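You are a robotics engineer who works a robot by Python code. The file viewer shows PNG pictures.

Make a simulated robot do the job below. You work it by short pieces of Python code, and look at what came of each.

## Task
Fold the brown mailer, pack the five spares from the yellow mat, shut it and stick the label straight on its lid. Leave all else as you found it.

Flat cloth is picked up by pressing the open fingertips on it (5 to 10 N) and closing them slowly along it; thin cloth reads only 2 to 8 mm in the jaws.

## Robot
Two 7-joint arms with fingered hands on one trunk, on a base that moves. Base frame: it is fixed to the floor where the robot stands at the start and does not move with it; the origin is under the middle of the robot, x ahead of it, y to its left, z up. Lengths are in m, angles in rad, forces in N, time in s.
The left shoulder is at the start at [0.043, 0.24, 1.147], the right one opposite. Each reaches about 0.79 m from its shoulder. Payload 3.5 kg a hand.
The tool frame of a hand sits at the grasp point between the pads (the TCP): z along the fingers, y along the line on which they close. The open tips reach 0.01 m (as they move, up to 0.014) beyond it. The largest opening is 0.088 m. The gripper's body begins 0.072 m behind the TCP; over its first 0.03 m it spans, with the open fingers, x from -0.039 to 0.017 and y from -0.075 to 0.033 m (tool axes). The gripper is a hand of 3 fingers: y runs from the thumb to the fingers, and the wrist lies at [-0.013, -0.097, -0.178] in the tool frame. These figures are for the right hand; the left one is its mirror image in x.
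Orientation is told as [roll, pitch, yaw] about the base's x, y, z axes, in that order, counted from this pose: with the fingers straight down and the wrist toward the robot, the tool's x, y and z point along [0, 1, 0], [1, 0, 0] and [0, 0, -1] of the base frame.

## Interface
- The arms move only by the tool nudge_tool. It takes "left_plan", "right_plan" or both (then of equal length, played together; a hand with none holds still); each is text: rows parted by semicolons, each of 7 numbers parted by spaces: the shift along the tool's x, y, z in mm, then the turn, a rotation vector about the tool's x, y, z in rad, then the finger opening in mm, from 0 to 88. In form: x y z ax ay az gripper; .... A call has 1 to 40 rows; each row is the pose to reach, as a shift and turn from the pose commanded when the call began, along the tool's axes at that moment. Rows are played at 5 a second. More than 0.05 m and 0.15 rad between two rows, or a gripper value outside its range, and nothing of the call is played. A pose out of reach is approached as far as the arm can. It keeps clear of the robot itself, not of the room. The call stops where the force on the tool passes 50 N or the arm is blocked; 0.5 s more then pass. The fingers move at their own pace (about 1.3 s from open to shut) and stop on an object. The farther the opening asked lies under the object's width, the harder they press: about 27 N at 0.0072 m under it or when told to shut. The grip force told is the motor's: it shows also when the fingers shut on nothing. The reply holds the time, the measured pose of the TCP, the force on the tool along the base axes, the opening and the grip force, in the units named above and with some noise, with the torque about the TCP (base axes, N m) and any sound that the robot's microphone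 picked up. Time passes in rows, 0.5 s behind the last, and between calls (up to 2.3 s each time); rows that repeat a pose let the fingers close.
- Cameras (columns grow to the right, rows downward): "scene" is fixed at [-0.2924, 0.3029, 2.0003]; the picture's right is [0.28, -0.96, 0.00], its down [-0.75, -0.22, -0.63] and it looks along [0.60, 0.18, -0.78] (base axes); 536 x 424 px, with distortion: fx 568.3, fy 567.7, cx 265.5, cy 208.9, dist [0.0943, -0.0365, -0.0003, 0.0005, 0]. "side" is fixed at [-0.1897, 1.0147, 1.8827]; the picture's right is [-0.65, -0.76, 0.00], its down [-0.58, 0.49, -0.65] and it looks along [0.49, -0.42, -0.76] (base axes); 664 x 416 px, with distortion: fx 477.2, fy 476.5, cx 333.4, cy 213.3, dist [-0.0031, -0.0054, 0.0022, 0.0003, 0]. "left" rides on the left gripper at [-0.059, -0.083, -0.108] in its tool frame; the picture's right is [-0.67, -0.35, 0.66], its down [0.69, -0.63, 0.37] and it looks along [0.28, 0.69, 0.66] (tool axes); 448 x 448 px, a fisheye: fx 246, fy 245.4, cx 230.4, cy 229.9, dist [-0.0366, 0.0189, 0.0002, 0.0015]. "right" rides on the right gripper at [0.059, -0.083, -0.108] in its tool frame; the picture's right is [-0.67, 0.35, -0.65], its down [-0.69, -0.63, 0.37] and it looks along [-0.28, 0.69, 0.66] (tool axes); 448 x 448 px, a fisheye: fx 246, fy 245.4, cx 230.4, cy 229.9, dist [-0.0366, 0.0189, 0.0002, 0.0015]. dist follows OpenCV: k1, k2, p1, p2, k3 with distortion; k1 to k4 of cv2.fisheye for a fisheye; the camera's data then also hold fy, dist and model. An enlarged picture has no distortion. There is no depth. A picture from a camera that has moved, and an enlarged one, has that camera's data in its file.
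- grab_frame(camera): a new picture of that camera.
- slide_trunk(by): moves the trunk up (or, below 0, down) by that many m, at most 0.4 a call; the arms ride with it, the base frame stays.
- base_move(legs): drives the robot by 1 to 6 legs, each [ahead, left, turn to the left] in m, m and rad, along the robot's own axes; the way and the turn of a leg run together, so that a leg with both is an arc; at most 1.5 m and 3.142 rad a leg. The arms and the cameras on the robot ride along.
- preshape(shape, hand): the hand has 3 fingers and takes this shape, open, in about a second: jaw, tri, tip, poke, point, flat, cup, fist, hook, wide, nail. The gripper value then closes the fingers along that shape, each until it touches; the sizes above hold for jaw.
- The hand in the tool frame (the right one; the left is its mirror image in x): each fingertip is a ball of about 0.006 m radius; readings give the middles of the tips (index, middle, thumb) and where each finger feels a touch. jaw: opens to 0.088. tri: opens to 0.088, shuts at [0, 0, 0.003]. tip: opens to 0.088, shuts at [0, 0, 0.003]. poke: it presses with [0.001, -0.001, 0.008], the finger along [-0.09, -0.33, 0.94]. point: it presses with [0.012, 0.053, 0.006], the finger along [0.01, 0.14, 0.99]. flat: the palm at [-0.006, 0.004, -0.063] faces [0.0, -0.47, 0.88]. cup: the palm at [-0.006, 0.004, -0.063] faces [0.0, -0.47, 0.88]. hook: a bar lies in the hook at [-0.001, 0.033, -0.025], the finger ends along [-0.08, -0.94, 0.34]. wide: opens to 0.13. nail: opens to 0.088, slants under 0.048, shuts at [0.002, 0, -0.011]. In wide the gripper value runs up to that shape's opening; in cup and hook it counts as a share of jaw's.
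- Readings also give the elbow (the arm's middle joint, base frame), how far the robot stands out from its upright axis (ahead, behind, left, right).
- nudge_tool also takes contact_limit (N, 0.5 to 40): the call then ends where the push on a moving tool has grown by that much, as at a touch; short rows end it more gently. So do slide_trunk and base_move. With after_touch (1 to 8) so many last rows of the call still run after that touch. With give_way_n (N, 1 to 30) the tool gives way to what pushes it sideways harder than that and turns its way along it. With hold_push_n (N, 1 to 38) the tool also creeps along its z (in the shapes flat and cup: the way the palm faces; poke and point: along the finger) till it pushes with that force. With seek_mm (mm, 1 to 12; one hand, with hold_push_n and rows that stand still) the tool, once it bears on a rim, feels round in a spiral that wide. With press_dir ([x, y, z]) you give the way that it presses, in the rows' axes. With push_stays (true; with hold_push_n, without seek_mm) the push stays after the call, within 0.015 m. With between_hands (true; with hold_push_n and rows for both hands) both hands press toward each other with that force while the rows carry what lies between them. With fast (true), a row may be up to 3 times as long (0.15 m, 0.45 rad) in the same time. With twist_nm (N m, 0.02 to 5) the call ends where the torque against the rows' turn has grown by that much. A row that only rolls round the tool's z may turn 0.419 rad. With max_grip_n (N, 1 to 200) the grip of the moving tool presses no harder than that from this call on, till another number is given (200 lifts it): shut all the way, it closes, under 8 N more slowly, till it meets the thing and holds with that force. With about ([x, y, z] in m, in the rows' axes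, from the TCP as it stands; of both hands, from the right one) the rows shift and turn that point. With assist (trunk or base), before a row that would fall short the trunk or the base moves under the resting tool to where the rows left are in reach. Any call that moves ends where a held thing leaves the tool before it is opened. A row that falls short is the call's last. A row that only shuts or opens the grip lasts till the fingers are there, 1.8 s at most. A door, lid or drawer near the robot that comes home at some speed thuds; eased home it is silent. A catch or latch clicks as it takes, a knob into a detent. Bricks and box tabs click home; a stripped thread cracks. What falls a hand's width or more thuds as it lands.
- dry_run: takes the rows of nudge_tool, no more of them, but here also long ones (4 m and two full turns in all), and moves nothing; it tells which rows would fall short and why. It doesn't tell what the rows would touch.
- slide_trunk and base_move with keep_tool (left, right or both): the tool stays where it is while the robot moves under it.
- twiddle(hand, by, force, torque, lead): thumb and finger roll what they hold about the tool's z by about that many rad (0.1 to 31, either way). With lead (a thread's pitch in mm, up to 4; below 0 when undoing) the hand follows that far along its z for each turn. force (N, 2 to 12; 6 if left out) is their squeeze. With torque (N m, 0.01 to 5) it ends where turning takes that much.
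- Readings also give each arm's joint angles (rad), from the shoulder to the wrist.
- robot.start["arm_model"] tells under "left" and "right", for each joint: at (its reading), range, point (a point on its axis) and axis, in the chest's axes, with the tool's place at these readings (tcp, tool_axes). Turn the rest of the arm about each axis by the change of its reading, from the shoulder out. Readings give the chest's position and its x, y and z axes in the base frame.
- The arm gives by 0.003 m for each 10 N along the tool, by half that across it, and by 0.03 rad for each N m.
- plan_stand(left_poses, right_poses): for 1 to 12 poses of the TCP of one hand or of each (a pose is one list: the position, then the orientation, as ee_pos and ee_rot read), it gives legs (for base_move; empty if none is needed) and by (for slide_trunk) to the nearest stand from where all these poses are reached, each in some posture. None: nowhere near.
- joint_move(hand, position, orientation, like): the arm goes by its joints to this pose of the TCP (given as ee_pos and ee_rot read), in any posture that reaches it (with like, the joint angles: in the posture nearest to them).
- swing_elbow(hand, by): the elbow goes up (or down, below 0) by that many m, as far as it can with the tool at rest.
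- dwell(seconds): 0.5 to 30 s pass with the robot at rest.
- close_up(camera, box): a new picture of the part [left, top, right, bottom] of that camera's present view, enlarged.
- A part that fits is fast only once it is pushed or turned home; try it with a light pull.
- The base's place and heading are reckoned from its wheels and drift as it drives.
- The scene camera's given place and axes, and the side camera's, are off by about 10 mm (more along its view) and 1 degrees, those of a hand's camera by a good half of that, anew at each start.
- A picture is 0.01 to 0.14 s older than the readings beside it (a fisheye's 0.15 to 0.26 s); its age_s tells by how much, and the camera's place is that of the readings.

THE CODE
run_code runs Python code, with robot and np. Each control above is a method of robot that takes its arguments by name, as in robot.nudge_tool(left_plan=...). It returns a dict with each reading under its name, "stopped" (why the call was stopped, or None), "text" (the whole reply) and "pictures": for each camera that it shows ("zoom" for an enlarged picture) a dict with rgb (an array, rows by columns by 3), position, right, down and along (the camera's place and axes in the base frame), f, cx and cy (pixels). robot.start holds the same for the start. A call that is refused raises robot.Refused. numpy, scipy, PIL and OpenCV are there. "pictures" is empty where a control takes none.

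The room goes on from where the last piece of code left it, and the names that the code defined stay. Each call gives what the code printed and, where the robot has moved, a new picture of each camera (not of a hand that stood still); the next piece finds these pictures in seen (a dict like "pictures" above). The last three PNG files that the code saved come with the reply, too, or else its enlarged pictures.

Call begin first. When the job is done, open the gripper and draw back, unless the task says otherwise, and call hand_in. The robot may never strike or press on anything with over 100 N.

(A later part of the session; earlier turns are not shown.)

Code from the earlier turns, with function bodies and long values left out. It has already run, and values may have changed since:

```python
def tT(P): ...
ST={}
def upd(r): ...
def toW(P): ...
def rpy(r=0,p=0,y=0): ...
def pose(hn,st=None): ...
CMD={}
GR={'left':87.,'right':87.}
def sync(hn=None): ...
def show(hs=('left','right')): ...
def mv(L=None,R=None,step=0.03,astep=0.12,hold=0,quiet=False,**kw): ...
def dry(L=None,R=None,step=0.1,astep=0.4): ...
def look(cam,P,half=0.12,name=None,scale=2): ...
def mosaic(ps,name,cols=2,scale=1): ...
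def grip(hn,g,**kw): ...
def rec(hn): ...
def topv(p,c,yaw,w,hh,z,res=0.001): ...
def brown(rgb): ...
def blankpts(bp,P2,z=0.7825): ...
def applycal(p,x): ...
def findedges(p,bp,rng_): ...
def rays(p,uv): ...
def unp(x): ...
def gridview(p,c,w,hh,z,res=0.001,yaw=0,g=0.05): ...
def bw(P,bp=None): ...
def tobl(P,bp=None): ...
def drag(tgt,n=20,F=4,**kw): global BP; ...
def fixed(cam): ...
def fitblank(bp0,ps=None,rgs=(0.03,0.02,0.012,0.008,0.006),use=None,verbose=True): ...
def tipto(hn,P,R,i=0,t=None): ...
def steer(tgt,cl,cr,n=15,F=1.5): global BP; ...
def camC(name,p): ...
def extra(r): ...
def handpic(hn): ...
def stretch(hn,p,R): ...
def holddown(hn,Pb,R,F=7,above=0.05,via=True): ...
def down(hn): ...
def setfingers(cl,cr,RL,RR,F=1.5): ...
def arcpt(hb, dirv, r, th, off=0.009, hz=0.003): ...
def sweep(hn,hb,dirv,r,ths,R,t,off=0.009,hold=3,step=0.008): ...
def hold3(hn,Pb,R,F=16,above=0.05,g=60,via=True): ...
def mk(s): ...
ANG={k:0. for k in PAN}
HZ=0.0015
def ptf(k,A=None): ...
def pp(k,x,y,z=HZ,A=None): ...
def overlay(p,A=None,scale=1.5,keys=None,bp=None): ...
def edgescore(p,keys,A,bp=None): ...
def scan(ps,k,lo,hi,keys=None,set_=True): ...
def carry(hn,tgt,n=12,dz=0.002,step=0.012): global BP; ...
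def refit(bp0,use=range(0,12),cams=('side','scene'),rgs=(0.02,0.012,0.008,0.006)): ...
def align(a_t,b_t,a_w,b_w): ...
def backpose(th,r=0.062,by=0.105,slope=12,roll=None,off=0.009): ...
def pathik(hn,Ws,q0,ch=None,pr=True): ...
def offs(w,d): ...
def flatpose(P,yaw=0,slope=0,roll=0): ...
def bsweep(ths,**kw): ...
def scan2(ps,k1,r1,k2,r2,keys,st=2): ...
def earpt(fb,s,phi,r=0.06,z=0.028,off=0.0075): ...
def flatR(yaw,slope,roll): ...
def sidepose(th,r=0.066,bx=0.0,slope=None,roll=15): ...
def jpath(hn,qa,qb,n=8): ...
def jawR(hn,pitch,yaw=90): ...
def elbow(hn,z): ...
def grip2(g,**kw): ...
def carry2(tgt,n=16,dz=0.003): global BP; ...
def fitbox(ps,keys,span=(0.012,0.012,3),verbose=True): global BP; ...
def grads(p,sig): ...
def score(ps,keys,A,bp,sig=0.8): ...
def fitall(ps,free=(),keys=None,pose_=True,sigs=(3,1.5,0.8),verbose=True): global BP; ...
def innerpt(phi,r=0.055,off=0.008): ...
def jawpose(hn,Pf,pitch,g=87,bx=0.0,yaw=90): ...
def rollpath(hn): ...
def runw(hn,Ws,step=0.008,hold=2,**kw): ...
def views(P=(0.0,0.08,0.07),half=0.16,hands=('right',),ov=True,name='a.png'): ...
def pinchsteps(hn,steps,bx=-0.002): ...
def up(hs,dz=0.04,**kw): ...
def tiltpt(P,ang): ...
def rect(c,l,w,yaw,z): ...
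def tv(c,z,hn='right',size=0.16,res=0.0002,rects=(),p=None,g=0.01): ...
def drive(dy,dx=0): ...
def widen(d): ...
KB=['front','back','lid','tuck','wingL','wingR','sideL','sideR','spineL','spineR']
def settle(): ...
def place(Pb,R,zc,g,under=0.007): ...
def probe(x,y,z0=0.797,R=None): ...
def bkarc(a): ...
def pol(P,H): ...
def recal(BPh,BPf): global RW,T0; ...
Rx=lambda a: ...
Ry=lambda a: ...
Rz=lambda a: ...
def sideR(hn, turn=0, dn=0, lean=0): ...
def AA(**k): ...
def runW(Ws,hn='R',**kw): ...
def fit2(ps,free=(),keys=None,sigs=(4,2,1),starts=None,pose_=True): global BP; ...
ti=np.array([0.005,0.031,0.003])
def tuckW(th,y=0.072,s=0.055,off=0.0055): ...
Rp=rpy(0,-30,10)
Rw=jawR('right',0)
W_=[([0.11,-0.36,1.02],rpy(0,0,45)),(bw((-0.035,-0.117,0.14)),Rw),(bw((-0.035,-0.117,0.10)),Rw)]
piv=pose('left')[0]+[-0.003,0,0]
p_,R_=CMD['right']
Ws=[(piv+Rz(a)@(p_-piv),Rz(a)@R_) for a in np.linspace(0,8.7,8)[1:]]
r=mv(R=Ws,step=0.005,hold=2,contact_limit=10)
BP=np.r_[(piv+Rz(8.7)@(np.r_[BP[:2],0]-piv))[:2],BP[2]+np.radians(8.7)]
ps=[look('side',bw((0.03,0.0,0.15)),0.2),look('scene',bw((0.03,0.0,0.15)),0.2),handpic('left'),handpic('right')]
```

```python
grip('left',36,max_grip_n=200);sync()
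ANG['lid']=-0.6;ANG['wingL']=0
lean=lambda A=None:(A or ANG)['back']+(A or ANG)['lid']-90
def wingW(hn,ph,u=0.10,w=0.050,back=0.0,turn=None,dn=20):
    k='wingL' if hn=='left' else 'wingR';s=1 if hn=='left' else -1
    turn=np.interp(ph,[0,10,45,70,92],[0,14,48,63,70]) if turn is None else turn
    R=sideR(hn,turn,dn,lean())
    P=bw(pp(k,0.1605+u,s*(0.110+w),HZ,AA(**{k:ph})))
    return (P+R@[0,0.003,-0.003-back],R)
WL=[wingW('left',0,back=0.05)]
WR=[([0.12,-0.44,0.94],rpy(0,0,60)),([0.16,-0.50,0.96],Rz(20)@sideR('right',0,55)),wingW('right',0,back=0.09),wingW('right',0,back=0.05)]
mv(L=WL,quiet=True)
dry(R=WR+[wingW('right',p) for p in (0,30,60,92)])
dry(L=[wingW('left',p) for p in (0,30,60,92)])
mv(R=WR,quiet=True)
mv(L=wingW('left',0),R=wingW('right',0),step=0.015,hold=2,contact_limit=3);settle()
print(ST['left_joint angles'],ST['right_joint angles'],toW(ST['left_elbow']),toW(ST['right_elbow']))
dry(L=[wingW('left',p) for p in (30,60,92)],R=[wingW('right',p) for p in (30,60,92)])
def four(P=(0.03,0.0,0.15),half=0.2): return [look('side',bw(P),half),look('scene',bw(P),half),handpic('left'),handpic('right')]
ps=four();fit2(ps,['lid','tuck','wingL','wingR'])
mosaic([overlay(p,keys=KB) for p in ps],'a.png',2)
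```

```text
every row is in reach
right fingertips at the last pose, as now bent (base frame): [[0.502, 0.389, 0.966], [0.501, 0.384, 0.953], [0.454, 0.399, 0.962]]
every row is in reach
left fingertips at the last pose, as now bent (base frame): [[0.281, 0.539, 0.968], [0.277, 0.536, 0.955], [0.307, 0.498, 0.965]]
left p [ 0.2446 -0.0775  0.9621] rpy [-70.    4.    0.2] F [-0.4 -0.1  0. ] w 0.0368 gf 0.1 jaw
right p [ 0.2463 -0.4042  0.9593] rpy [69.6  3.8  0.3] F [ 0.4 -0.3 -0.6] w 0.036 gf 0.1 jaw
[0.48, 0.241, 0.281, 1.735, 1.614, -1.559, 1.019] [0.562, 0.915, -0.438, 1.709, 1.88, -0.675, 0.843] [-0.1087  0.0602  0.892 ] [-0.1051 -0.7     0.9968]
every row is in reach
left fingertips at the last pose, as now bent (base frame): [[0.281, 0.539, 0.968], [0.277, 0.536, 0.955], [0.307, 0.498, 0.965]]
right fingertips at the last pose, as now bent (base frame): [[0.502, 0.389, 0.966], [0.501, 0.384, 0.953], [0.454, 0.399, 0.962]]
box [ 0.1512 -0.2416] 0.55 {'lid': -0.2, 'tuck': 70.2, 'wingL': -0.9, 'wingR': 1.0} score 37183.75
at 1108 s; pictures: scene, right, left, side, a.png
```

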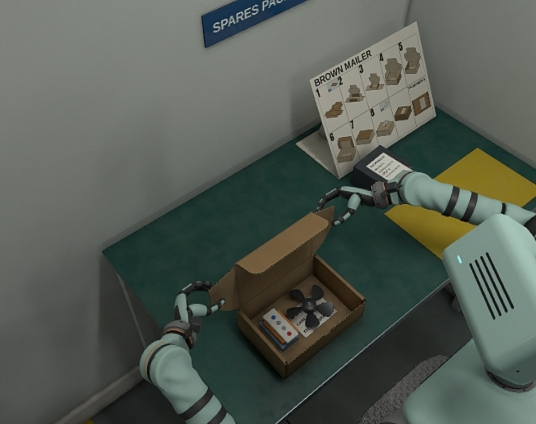

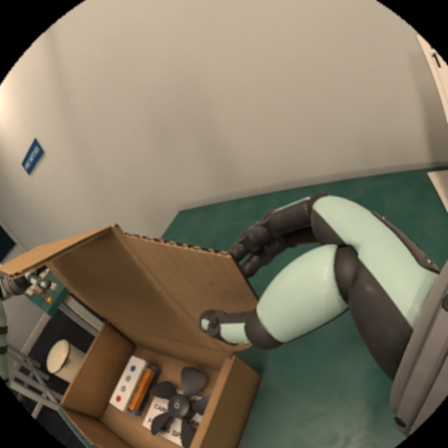

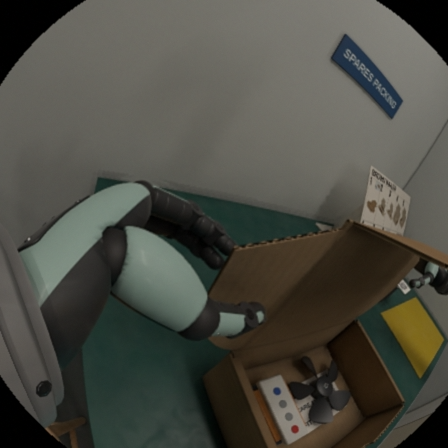

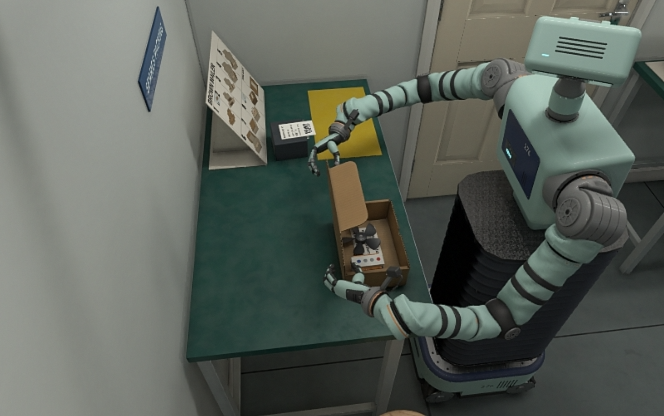

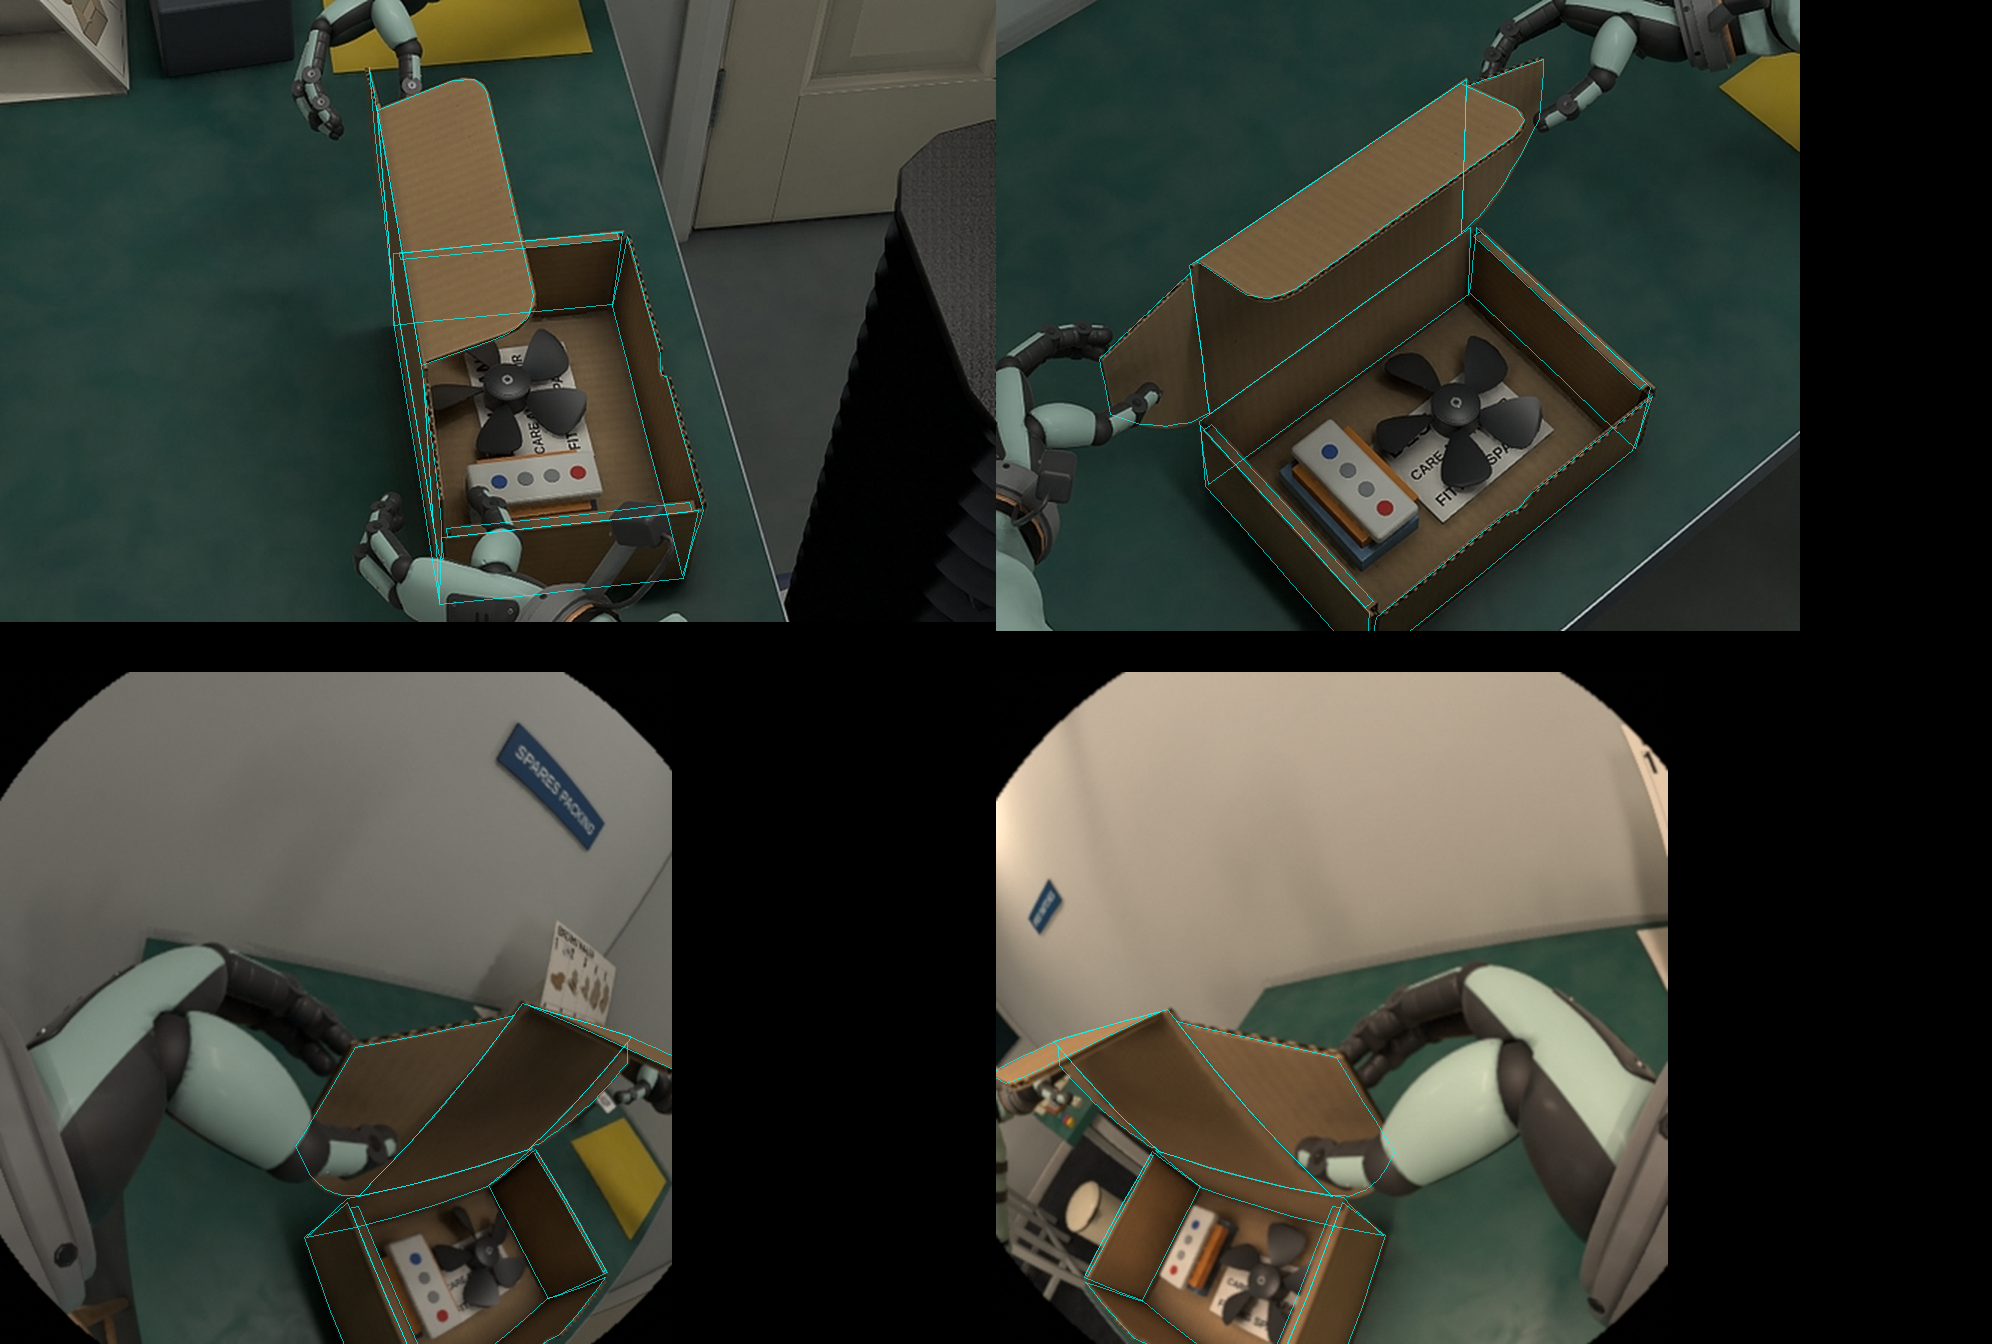

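```python
mv(L=wingW('left',0),R=wingW('right',0),hold=1,quiet=True)
r=upd(robot.nudge_tool(left_plan='0 0 0 0 0 0 0',right_plan='0 0 0 0 0 0 0',max_grip_n=22));GR['left']=GR['right']=0;extra(r);show()
WP={hn:{p:wingW(hn,p) for p in range(0,101)} for hn in('left','right')}
def wgo(a,b,**kw):
    ph=[int(round(x)) for x in np.linspace(a,b,max(2,abs(b-a)//3+1))[1:]]
    return mv(L=[WP['left'][p] for p in ph],R=[WP['right'][p] for p in ph],step=0.01,astep=0.1,hold=2,**kw)
r=wgo(0,45,contact_limit=25)
ps=four();ANG['wingL']=ANG['wingR']=42;fit2(ps,['lid','wingL','wingR'])
mosaic([overlay(p,keys=KB) for p in ps],'a.png',2)
```

```text
>> left_touch: [[-0.0064, 0.0004, 0.0012], [0.011, -0.0002, 0.0032], [-0.0002, -0.0033, 0.0025]] | right_touch: [[0.0048, 0.0009, 0.0019], [-0.009, -0.0004, 0.0025], [-0.0001, -0.002, 0.0014]]
left p [ 0.2453 -0.0771  0.963 ] rpy [-70.1   3.6   0.6] F [ 0.3 -2.2 -0.4] w 0.0018 gf 22.1 jaw
right p [ 0.2482 -0.4028  0.9601] rpy [69.7  3.2  0.3] F [-0.1  2.5  0. ] w 0.0 gf 21.9 jaw
  >> left_touch: [[-0.0066, 0.0006, 0.0022], [0.0106, 0.0018, 0.0027], [-0.0013, -0.0024, 0.0022]] | right_touch: [[0.0051, 0.0004, 0.0009], [-0.0099, 0.0022, 0.0038], [0.0006, -0.0024, 0.0032]]
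left p [ 0.2064 -0.0885  0.9647] rpy [-67.4   2.3  48.7] F [-0.2  3.6 -0.4] w 0.0003 gf 21.9 jaw
right p [ 0.2091 -0.3934  0.9616] rpy [ 67.5   1.8 -48. ] F [ 0.9 -3.5 -0.1] w 0.0 gf 22.1 jaw
box [ 0.15   -0.2428] 0.4 {'lid': 0.8, 'wingL': 38.4, 'wingR': 45.8} score 26055.87
at 1114 s; pictures: scene, right, left, side, a.png
```

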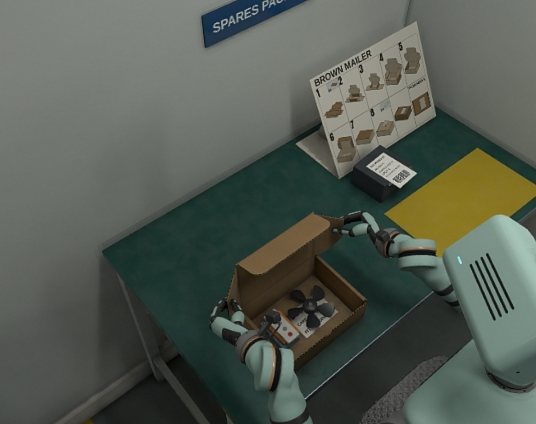

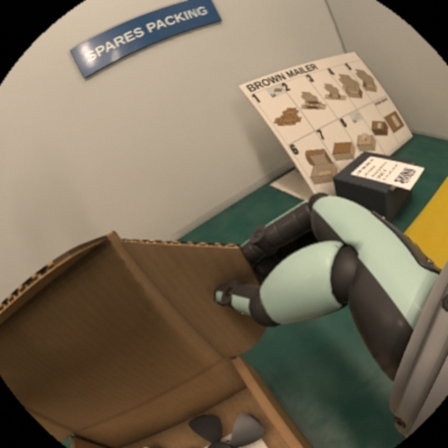

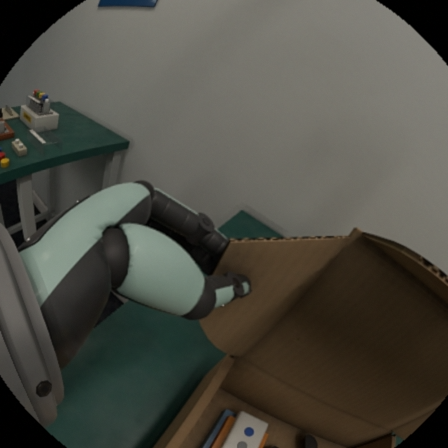

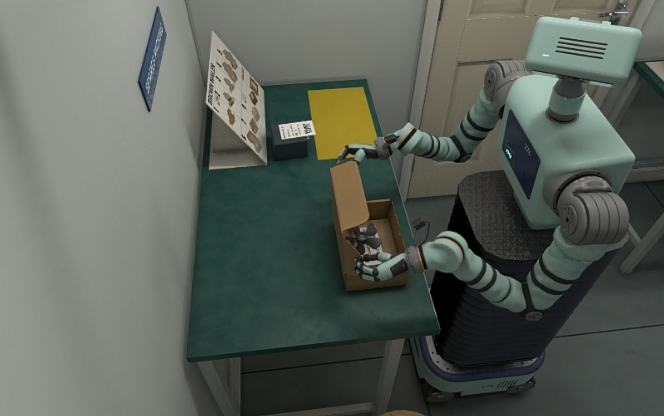

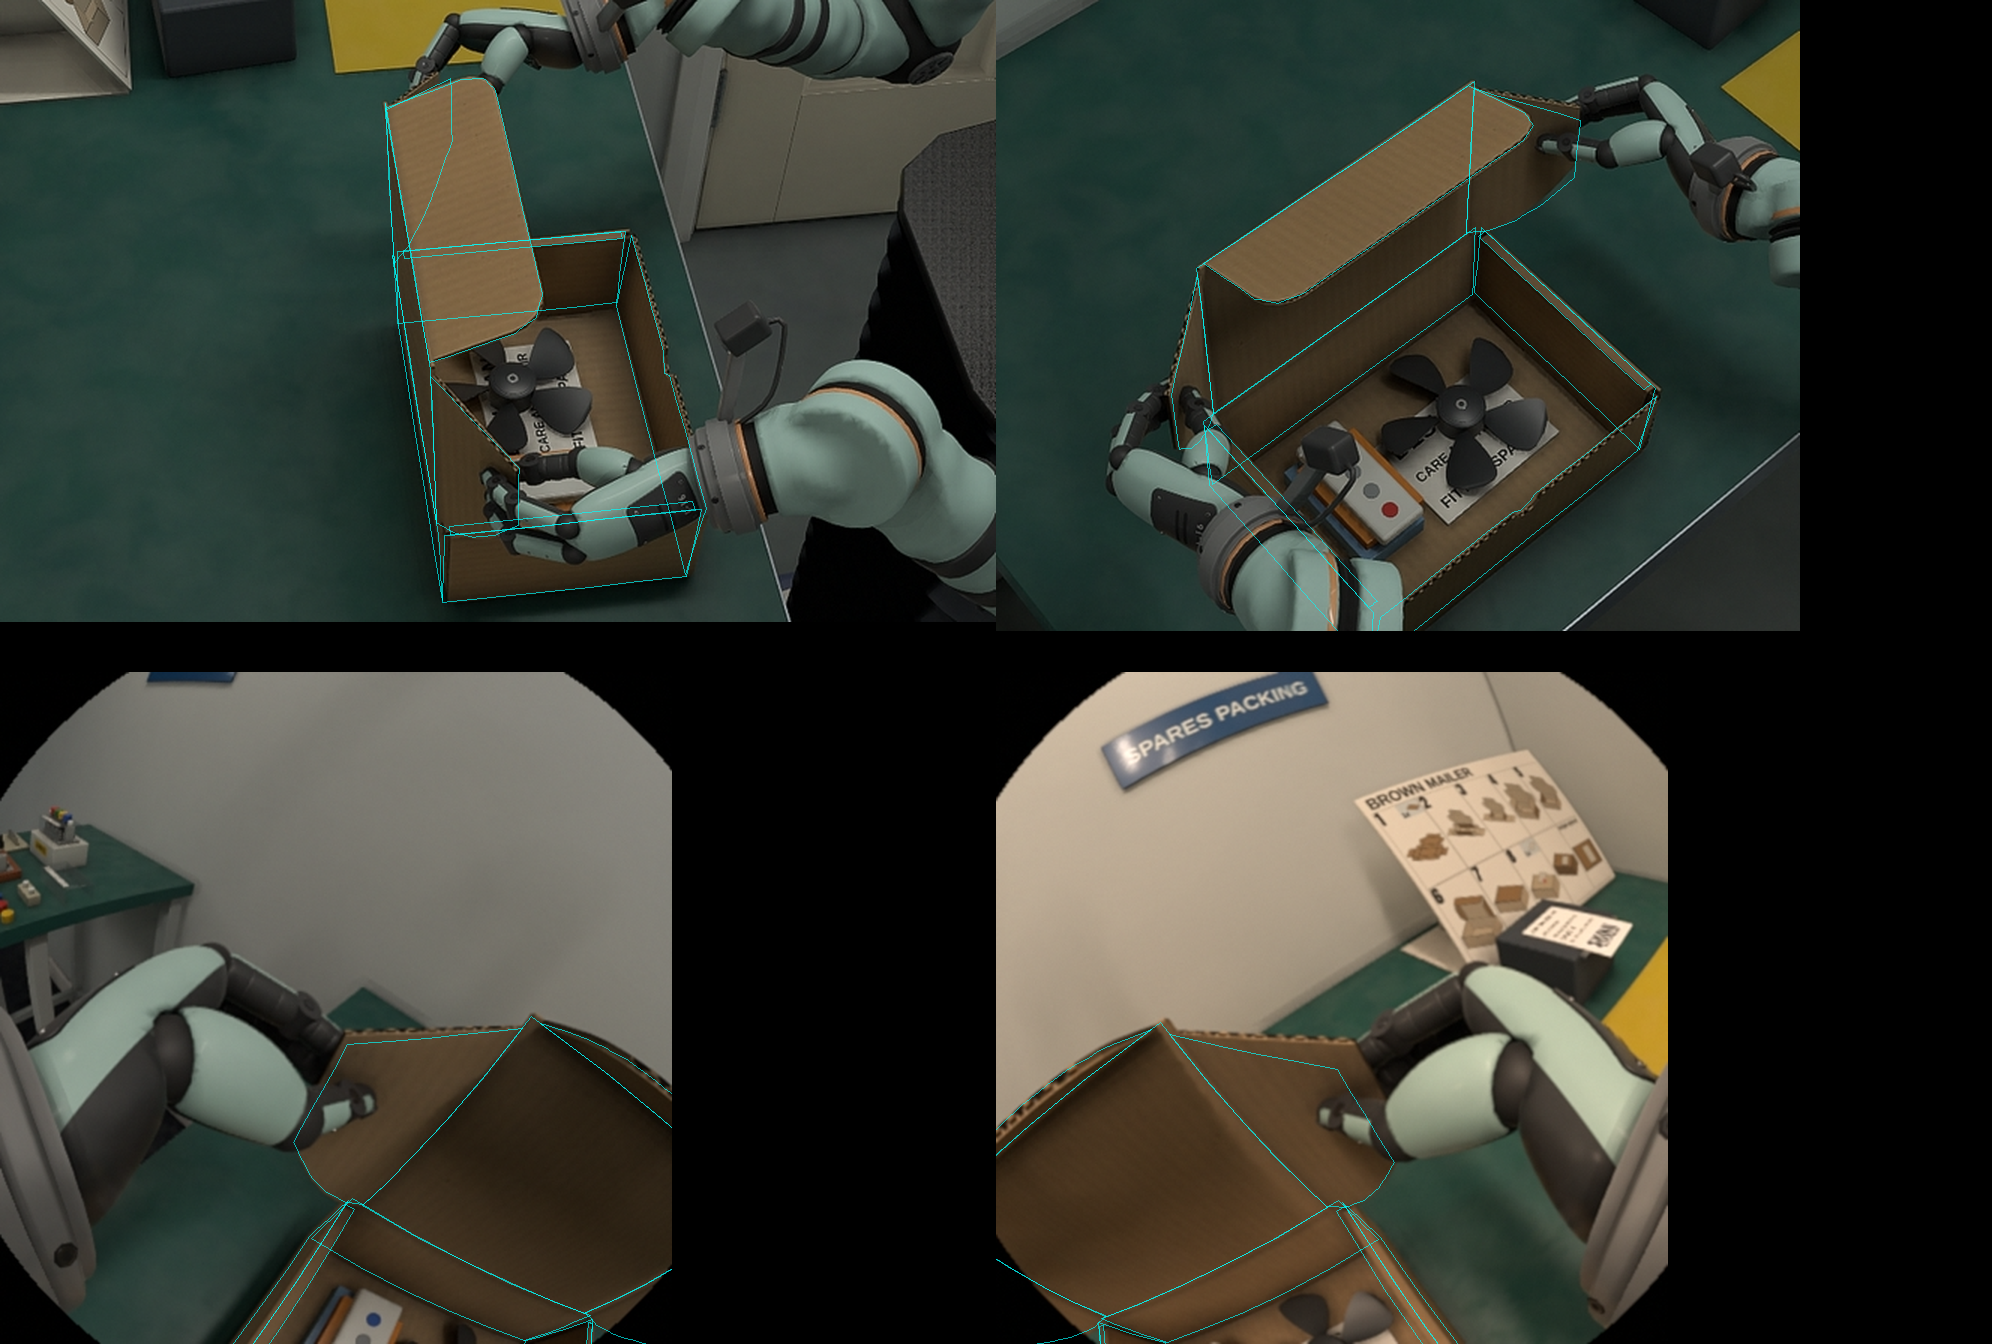

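```python
print(toW(ST['left_elbow']),toW(ST['right_elbow']))
r=wgo(45,96,contact_limit=25)
print(ST['left_joint angles'],ST['right_joint angles'],toW(ST['left_elbow']),toW(ST['right_elbow']))
ps=four();ANG['wingL']=ANG['wingR']=87;fit2(ps,['lid','wingL','wingR'])
mosaic([overlay(p,keys=KB) for p in ps],'a.png',2)
```

```text
[-0.2127  0.007   0.8564] [-0.1943 -0.551   0.8661]
  >> left_touch: [[-0.0037, -0.0008, 0.0034], [0.0072, 0.0001, 0.0069], [-0.001, -0.0049, -0.0006]] | right_touch: [[0.0057, 0.0006, 0.0027], [-0.0063, 0.0006, 0.0072], [0.002, -0.0032, 0.0019]]
left p [ 0.1887 -0.1293  0.9656] rpy [-66.9   0.8  71. ] F [-1.6  5.3  3.3] w 0.0011 gf 21.8 jaw
right p [ 0.1917 -0.3541  0.9658] rpy [ 66.9   0.6 -70.6] F [-0.4 -6.8  0.6] w 0.0 gf 21.4 jaw
[0.236, -0.014, -0.529, 2.197, -0.379, -1.669, 2.527] [0.279, 0.021, -0.562, 2.166, -0.346, -1.7, 2.581] [-0.1916 -0.0263  0.8622] [-0.1805 -0.4695  0.8596]
box [ 0.1482 -0.2411] 0.46 {'lid': -2.0, 'wingL': 90.7, 'wingR': 86.0} score 24728.83
at 1118 s; pictures: scene, right, left, side, a.png
```

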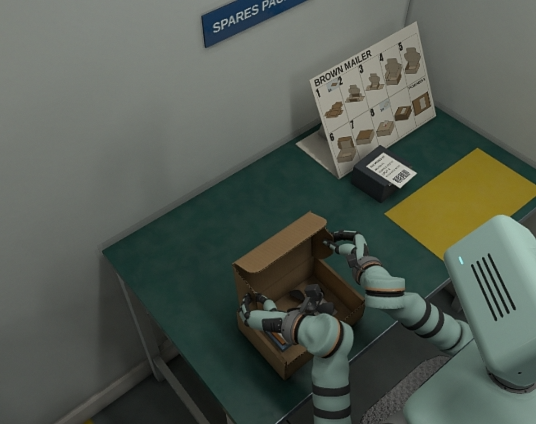

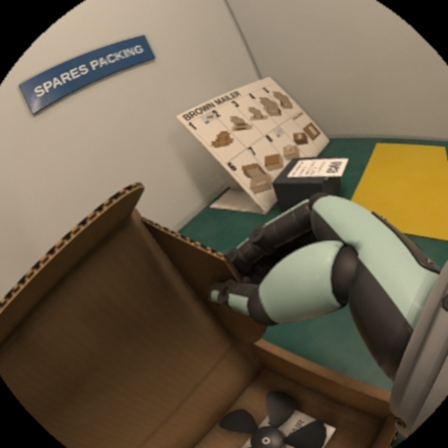

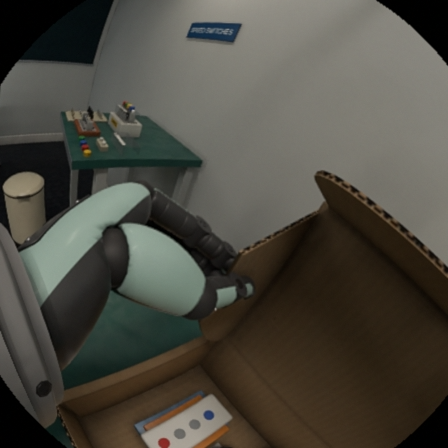

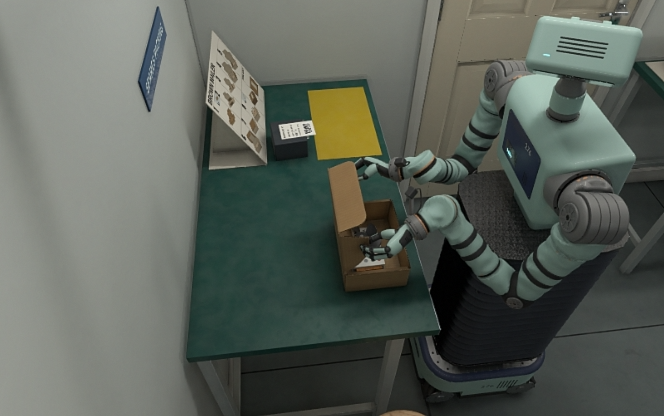

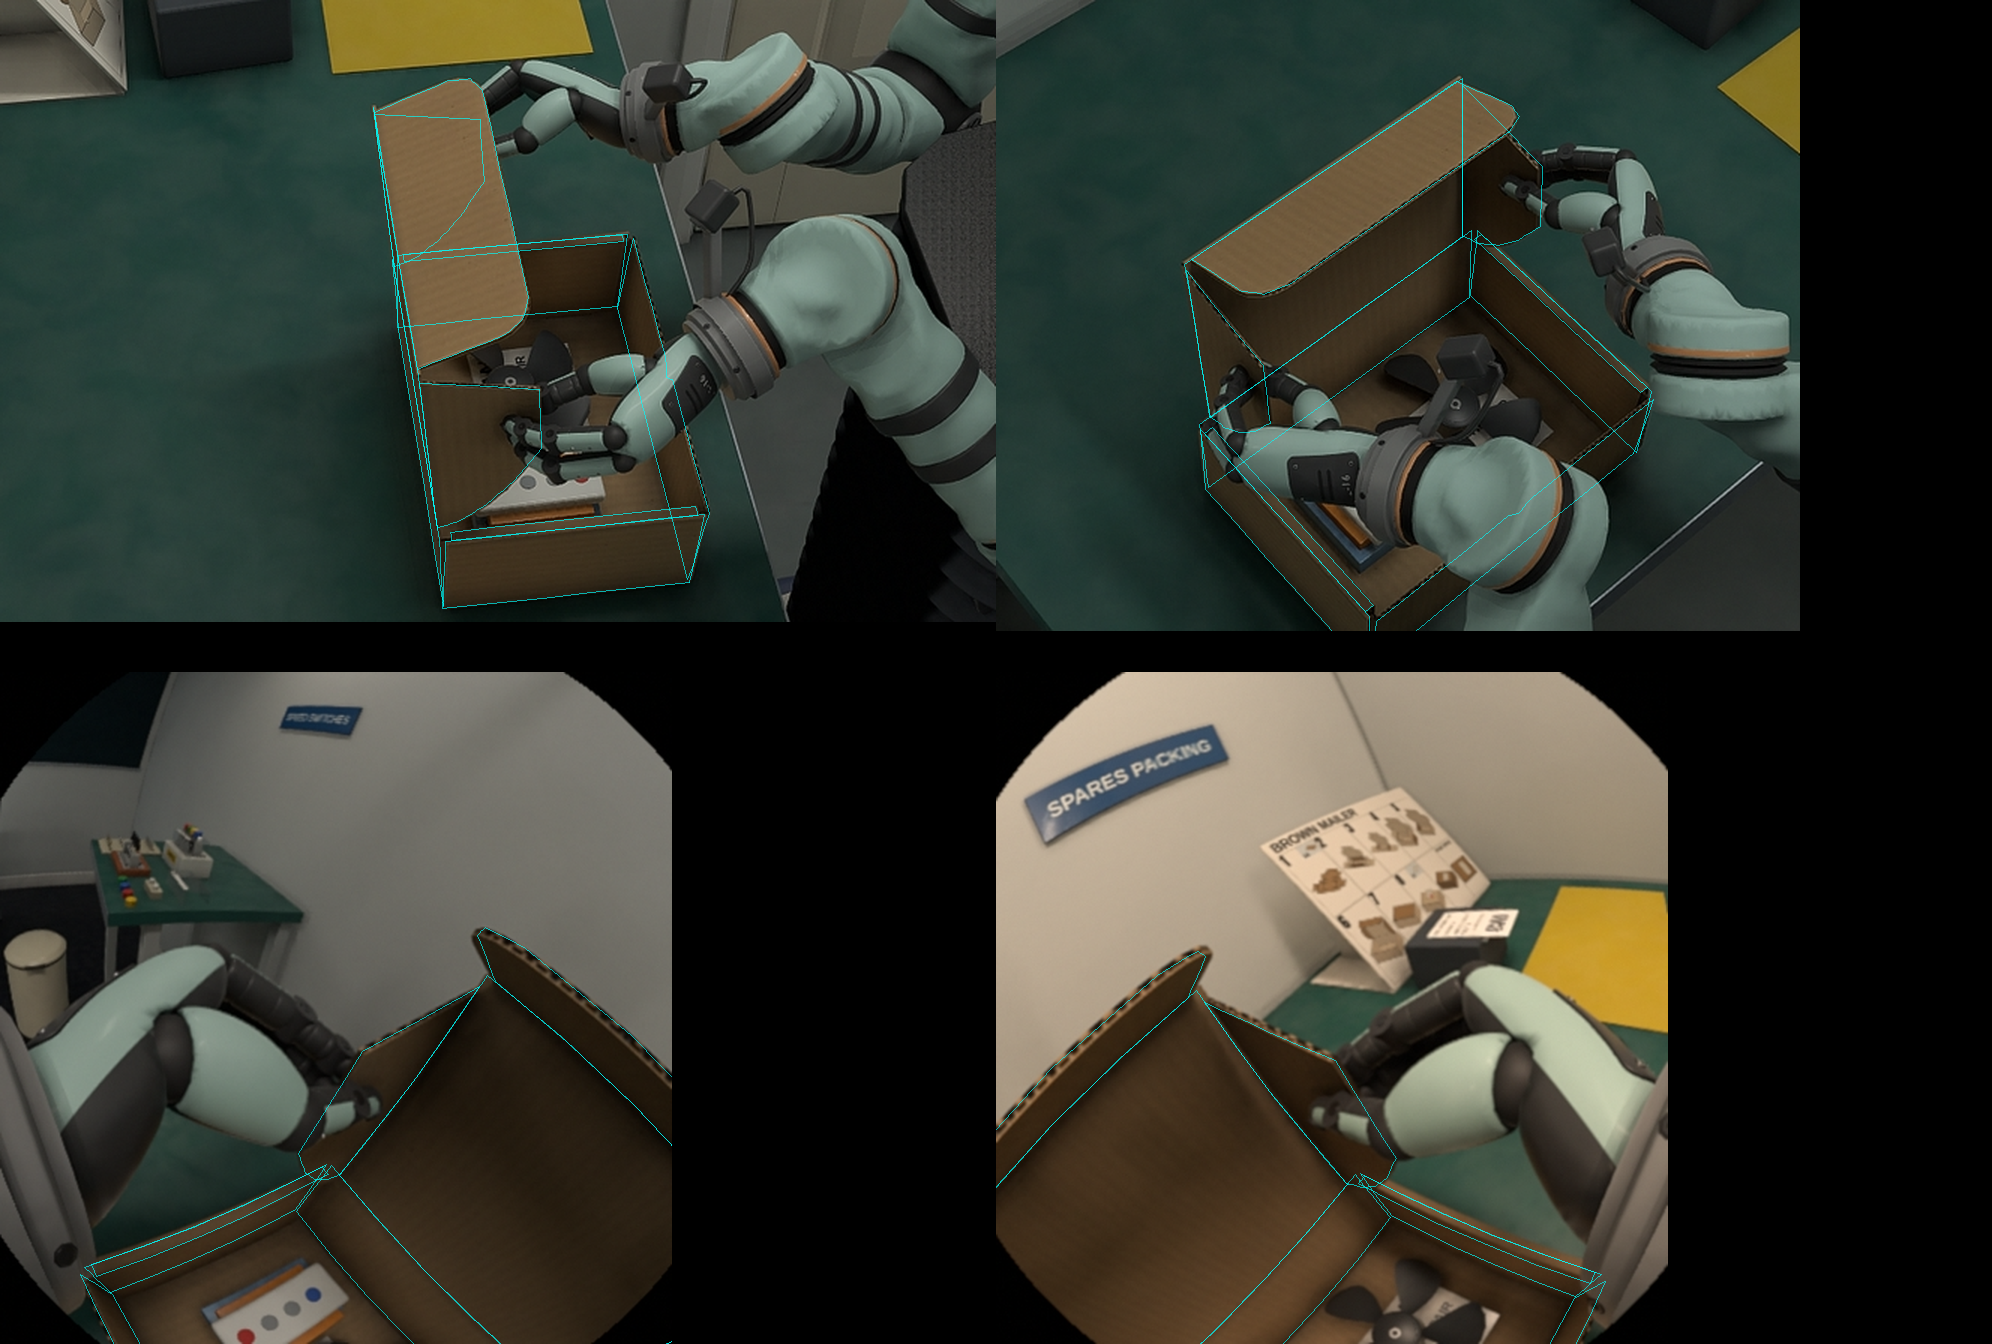

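```python
r=wgo(96,66,contact_limit=25)
r=upd(robot.nudge_tool(left_plan='0 0 0 0 0 0 36',right_plan='0 0 0 0 0 0 36',max_grip_n=200));GR['left']=GR['right']=36;extra(r)
Ws={}
for hn in('left','right'):
    p_,R_=CMD[hn];s=1 if hn=='left' else -1
    Ws[hn]=[(p_-R_[:,2]*0.045,R_),(bw((0.02,s*0.20,0.20)),sideR(hn,25,15,0)),(bw((0.05,s*0.20,0.195)),sideR(hn,0,12,0))]
mv(L=Ws['left'],R=Ws['right'],step=0.02,hold=2)
drive(0,-0.05);settle()
print(ST['left_joint angles'],ST['right_joint angles'],toW(ST['left_elbow']),toW(ST['right_elbow']))
ps=four();ANG['wingL']=ANG['wingR']=58;ANG['lid']=-0.6
fit2(ps[:2],['lid','tuck','wingL','wingR']);BPf=BP.copy()
fit2(ps[2:],[]);BPh=BP.copy();BP=BPf.copy()
mosaic([overlay(p,keys=KB) for p in ps],'a.png',2)
```

```text
>> left_touch: [[-0.0014, -0.0004, 0.0022], [0.0098, -0.0008, 0.0032], [0.0005, -0.0047, 0.0008]] | right_touch: [[0.0075, -0.0003, 0.0029], [-0.0078, 0.0005, 0.0026], [0.0004, -0.0038, 0.0029]]
left p [ 0.1938 -0.1068  0.9663] rpy [-67.    1.9  61.1] F [-1.4 -0.2  2.5] w 0.0007 gf 22.2 jaw
right p [ 0.1977 -0.3755  0.9618] rpy [ 66.9   1.3 -60. ] F [-0.6  0.3 -0.8] w 0.0 gf 22.0 jaw
left p [ 0.1984 -0.0406  0.9754] rpy [-77.9   0.3   0.6] F [0.6 0.  0.2] w 0.0356 gf 0.1 jaw
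right p [ 0.1997 -0.4407  0.9728] rpy [77.6 -0.1  0.3] F [ 0.3 -0.8  0.4] w 0.0362 gf 0.0 jaw
[0.759, 1.431, -1.077, 1.876, 0.511, 0.396, 2.012] [0.841, 1.398, -1.155, 1.852, 0.504, 0.407, 2.009] [-0.1718  0.2741  1.1294] [-0.1627 -0.7568  1.1281]
box [ 0.15   -0.2435] 1.23 {'lid': -1.1, 'tuck': 69.7, 'wingL': 58.9, 'wingR': 53.9} score 20610.69
box [ 0.1475 -0.2413] 0.18 {} score 23338.3
at 1129 s; pictures: scene, right, left, side, a.png
```

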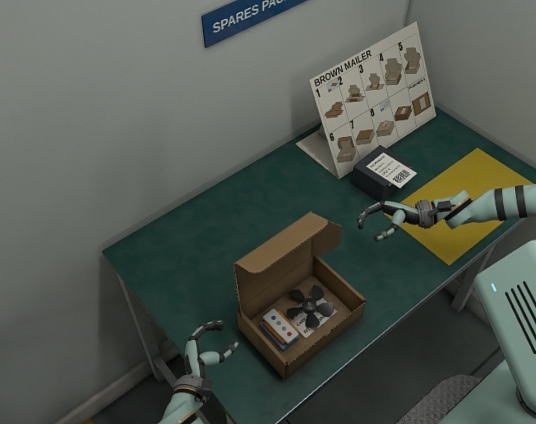

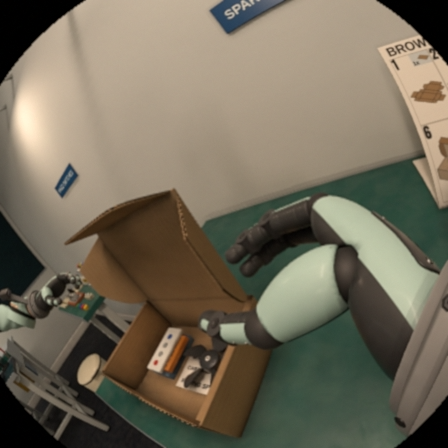

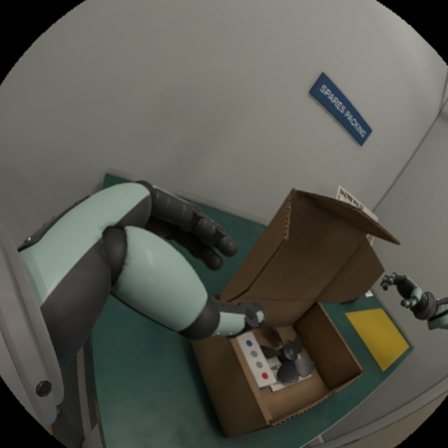

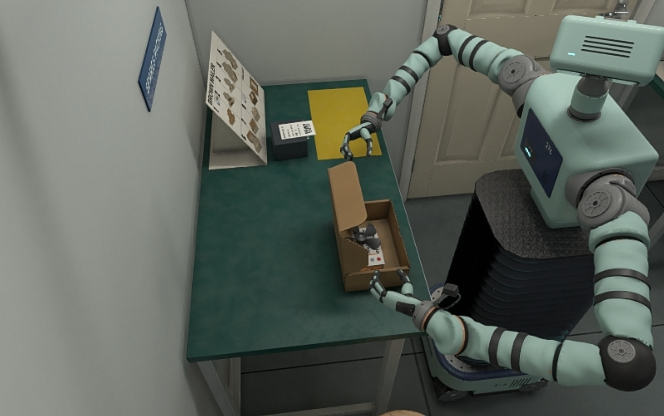

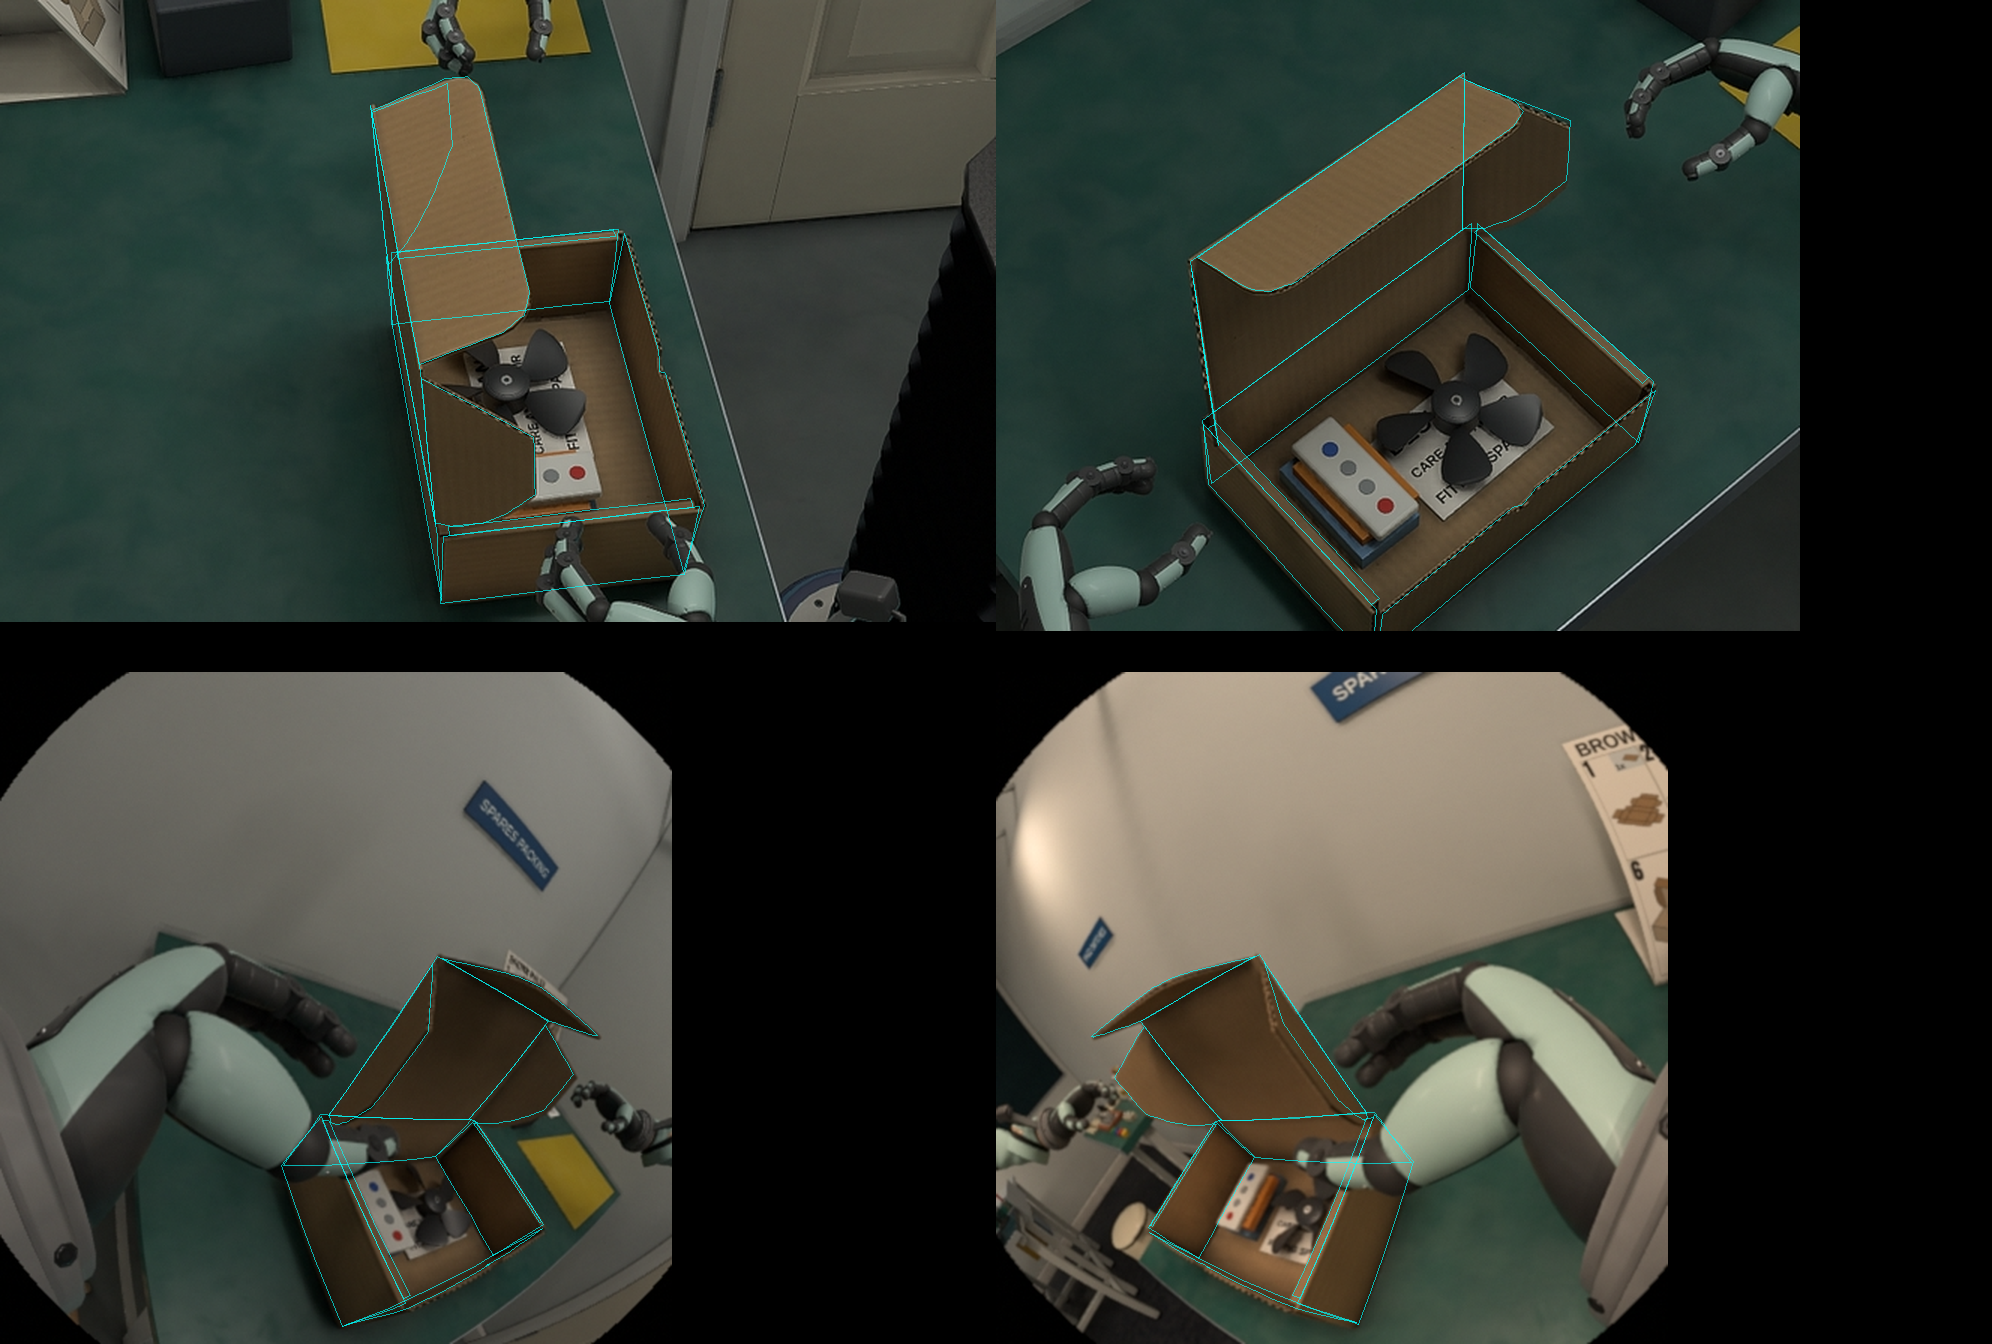

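```python
ANG['wingR']=57;BP=BPh.copy();fitall(ps[2:],free=['lid','wingL','wingR'],keys=KB,sigs=(1.5,0.8));BPh=BP.copy()
fitall(ps[:2],keys=KB,sigs=(1.5,0.8));BPf=BP.copy();BP=BPh.copy()
elbow('left',0.99);elbow('right',0.99);sync()
grip2(48);print(ST['left_fingertips'],ST['right_fingertips'])
def lidpt(u,n,y,lam,bp=None):
    Hn=pp('lid',0.1605,0,HZ);a=np.radians(lam)
    return bw(Hn+u*np.array([-np.sin(a),0,np.cos(a)])+n*np.array([-np.cos(a),0,-np.sin(a)])+[0,y,0],bp)
def closeW(hn,lam,phi=96,out=0.0,u=0.115,turn=-14.5,nth=0.050,dn=8):
    s=1 if hn=='left' else -1
    R=sideR(hn,turn,dn,lam)
    yb_=-0.0075+nth*np.tan(np.radians(phi-90))-out
    return tipto(hn,lidpt(u,nth,s*(0.110-yb_),lam),R,t=[0,-0.0305,0.003])
l0=lean();print(l0)
pre={hn:[closeW(hn,l0,out=0.065,nth=0.047),closeW(hn,l0,nth=0.047)] for hn in('left','right')}
dry(L=pre['left']+[closeW('left',l) for l in(10,30,56)]+[closeW('left',l,turn=-45,out=0.02) for l in(56,90)])
dry(R=pre['right']+[closeW('right',l) for l in(10,30,56)])
for hn in pre:
    p_,R_=closeW(hn,0);print([tobl(p_+R_@np.array(t)).round(4) for t in ST[hn+'_fingertips']],tobl(lidpt(0.115,0,0,0)))
```

```text
box [ 0.1475 -0.2419] 0.28 {'lid': -1.7, 'wingL': 59.5, 'wingR': 57.6}
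box [ 0.1487 -0.2433] 1.22 {}
  >> left hand out of reach, approached as far as the arm can: row 1
left [0.396, 1.218, -0.529, 1.854, -0.606, 0.379, 2.983] [-0.205  0.264  1.052]
  >> right hand out of reach, approached as far as the arm can: row 1
right [0.471, 1.208, -0.6, 1.833, -0.576, 0.384, 2.948] [-0.197 -0.748  1.054]
[[-0.0048, 0.0313, 0.0044], [0.0086, 0.0302, 0.0031], [0.0004, -0.0305, 0.0021]] [[0.0047, 0.0308, 0.002], [-0.0101, 0.0306, 0.002], [0.0003, -0.0313, 0.003]]
-4.708932410626616
every row is in reach
left fingertips at the last pose, as now bent (base frame): [[0.267, 0.437, 0.852], [0.273, 0.45, 0.854], [0.233, 0.466, 0.811]]
every row is in reach
right fingertips at the last pose, as now bent (base frame): [[0.435, 0.356, 0.934], [0.444, 0.365, 0.926], [0.433, 0.323, 0.882]]
[array([0.0954, 0.0948, 0.1995]), array([0.0951, 0.0981, 0.1864]), array([0.0363, 0.1132, 0.1946])] [ 0.0861 -0.      0.1949]
[array([ 0.0955, -0.0972,  0.1997]), array([ 0.0959, -0.0993,  0.185 ]), array([ 0.0353, -0.1124,  0.1952])] [ 0.0861 -0.      0.1949]
at 1133 s; pictures: scene, right, left, side
```

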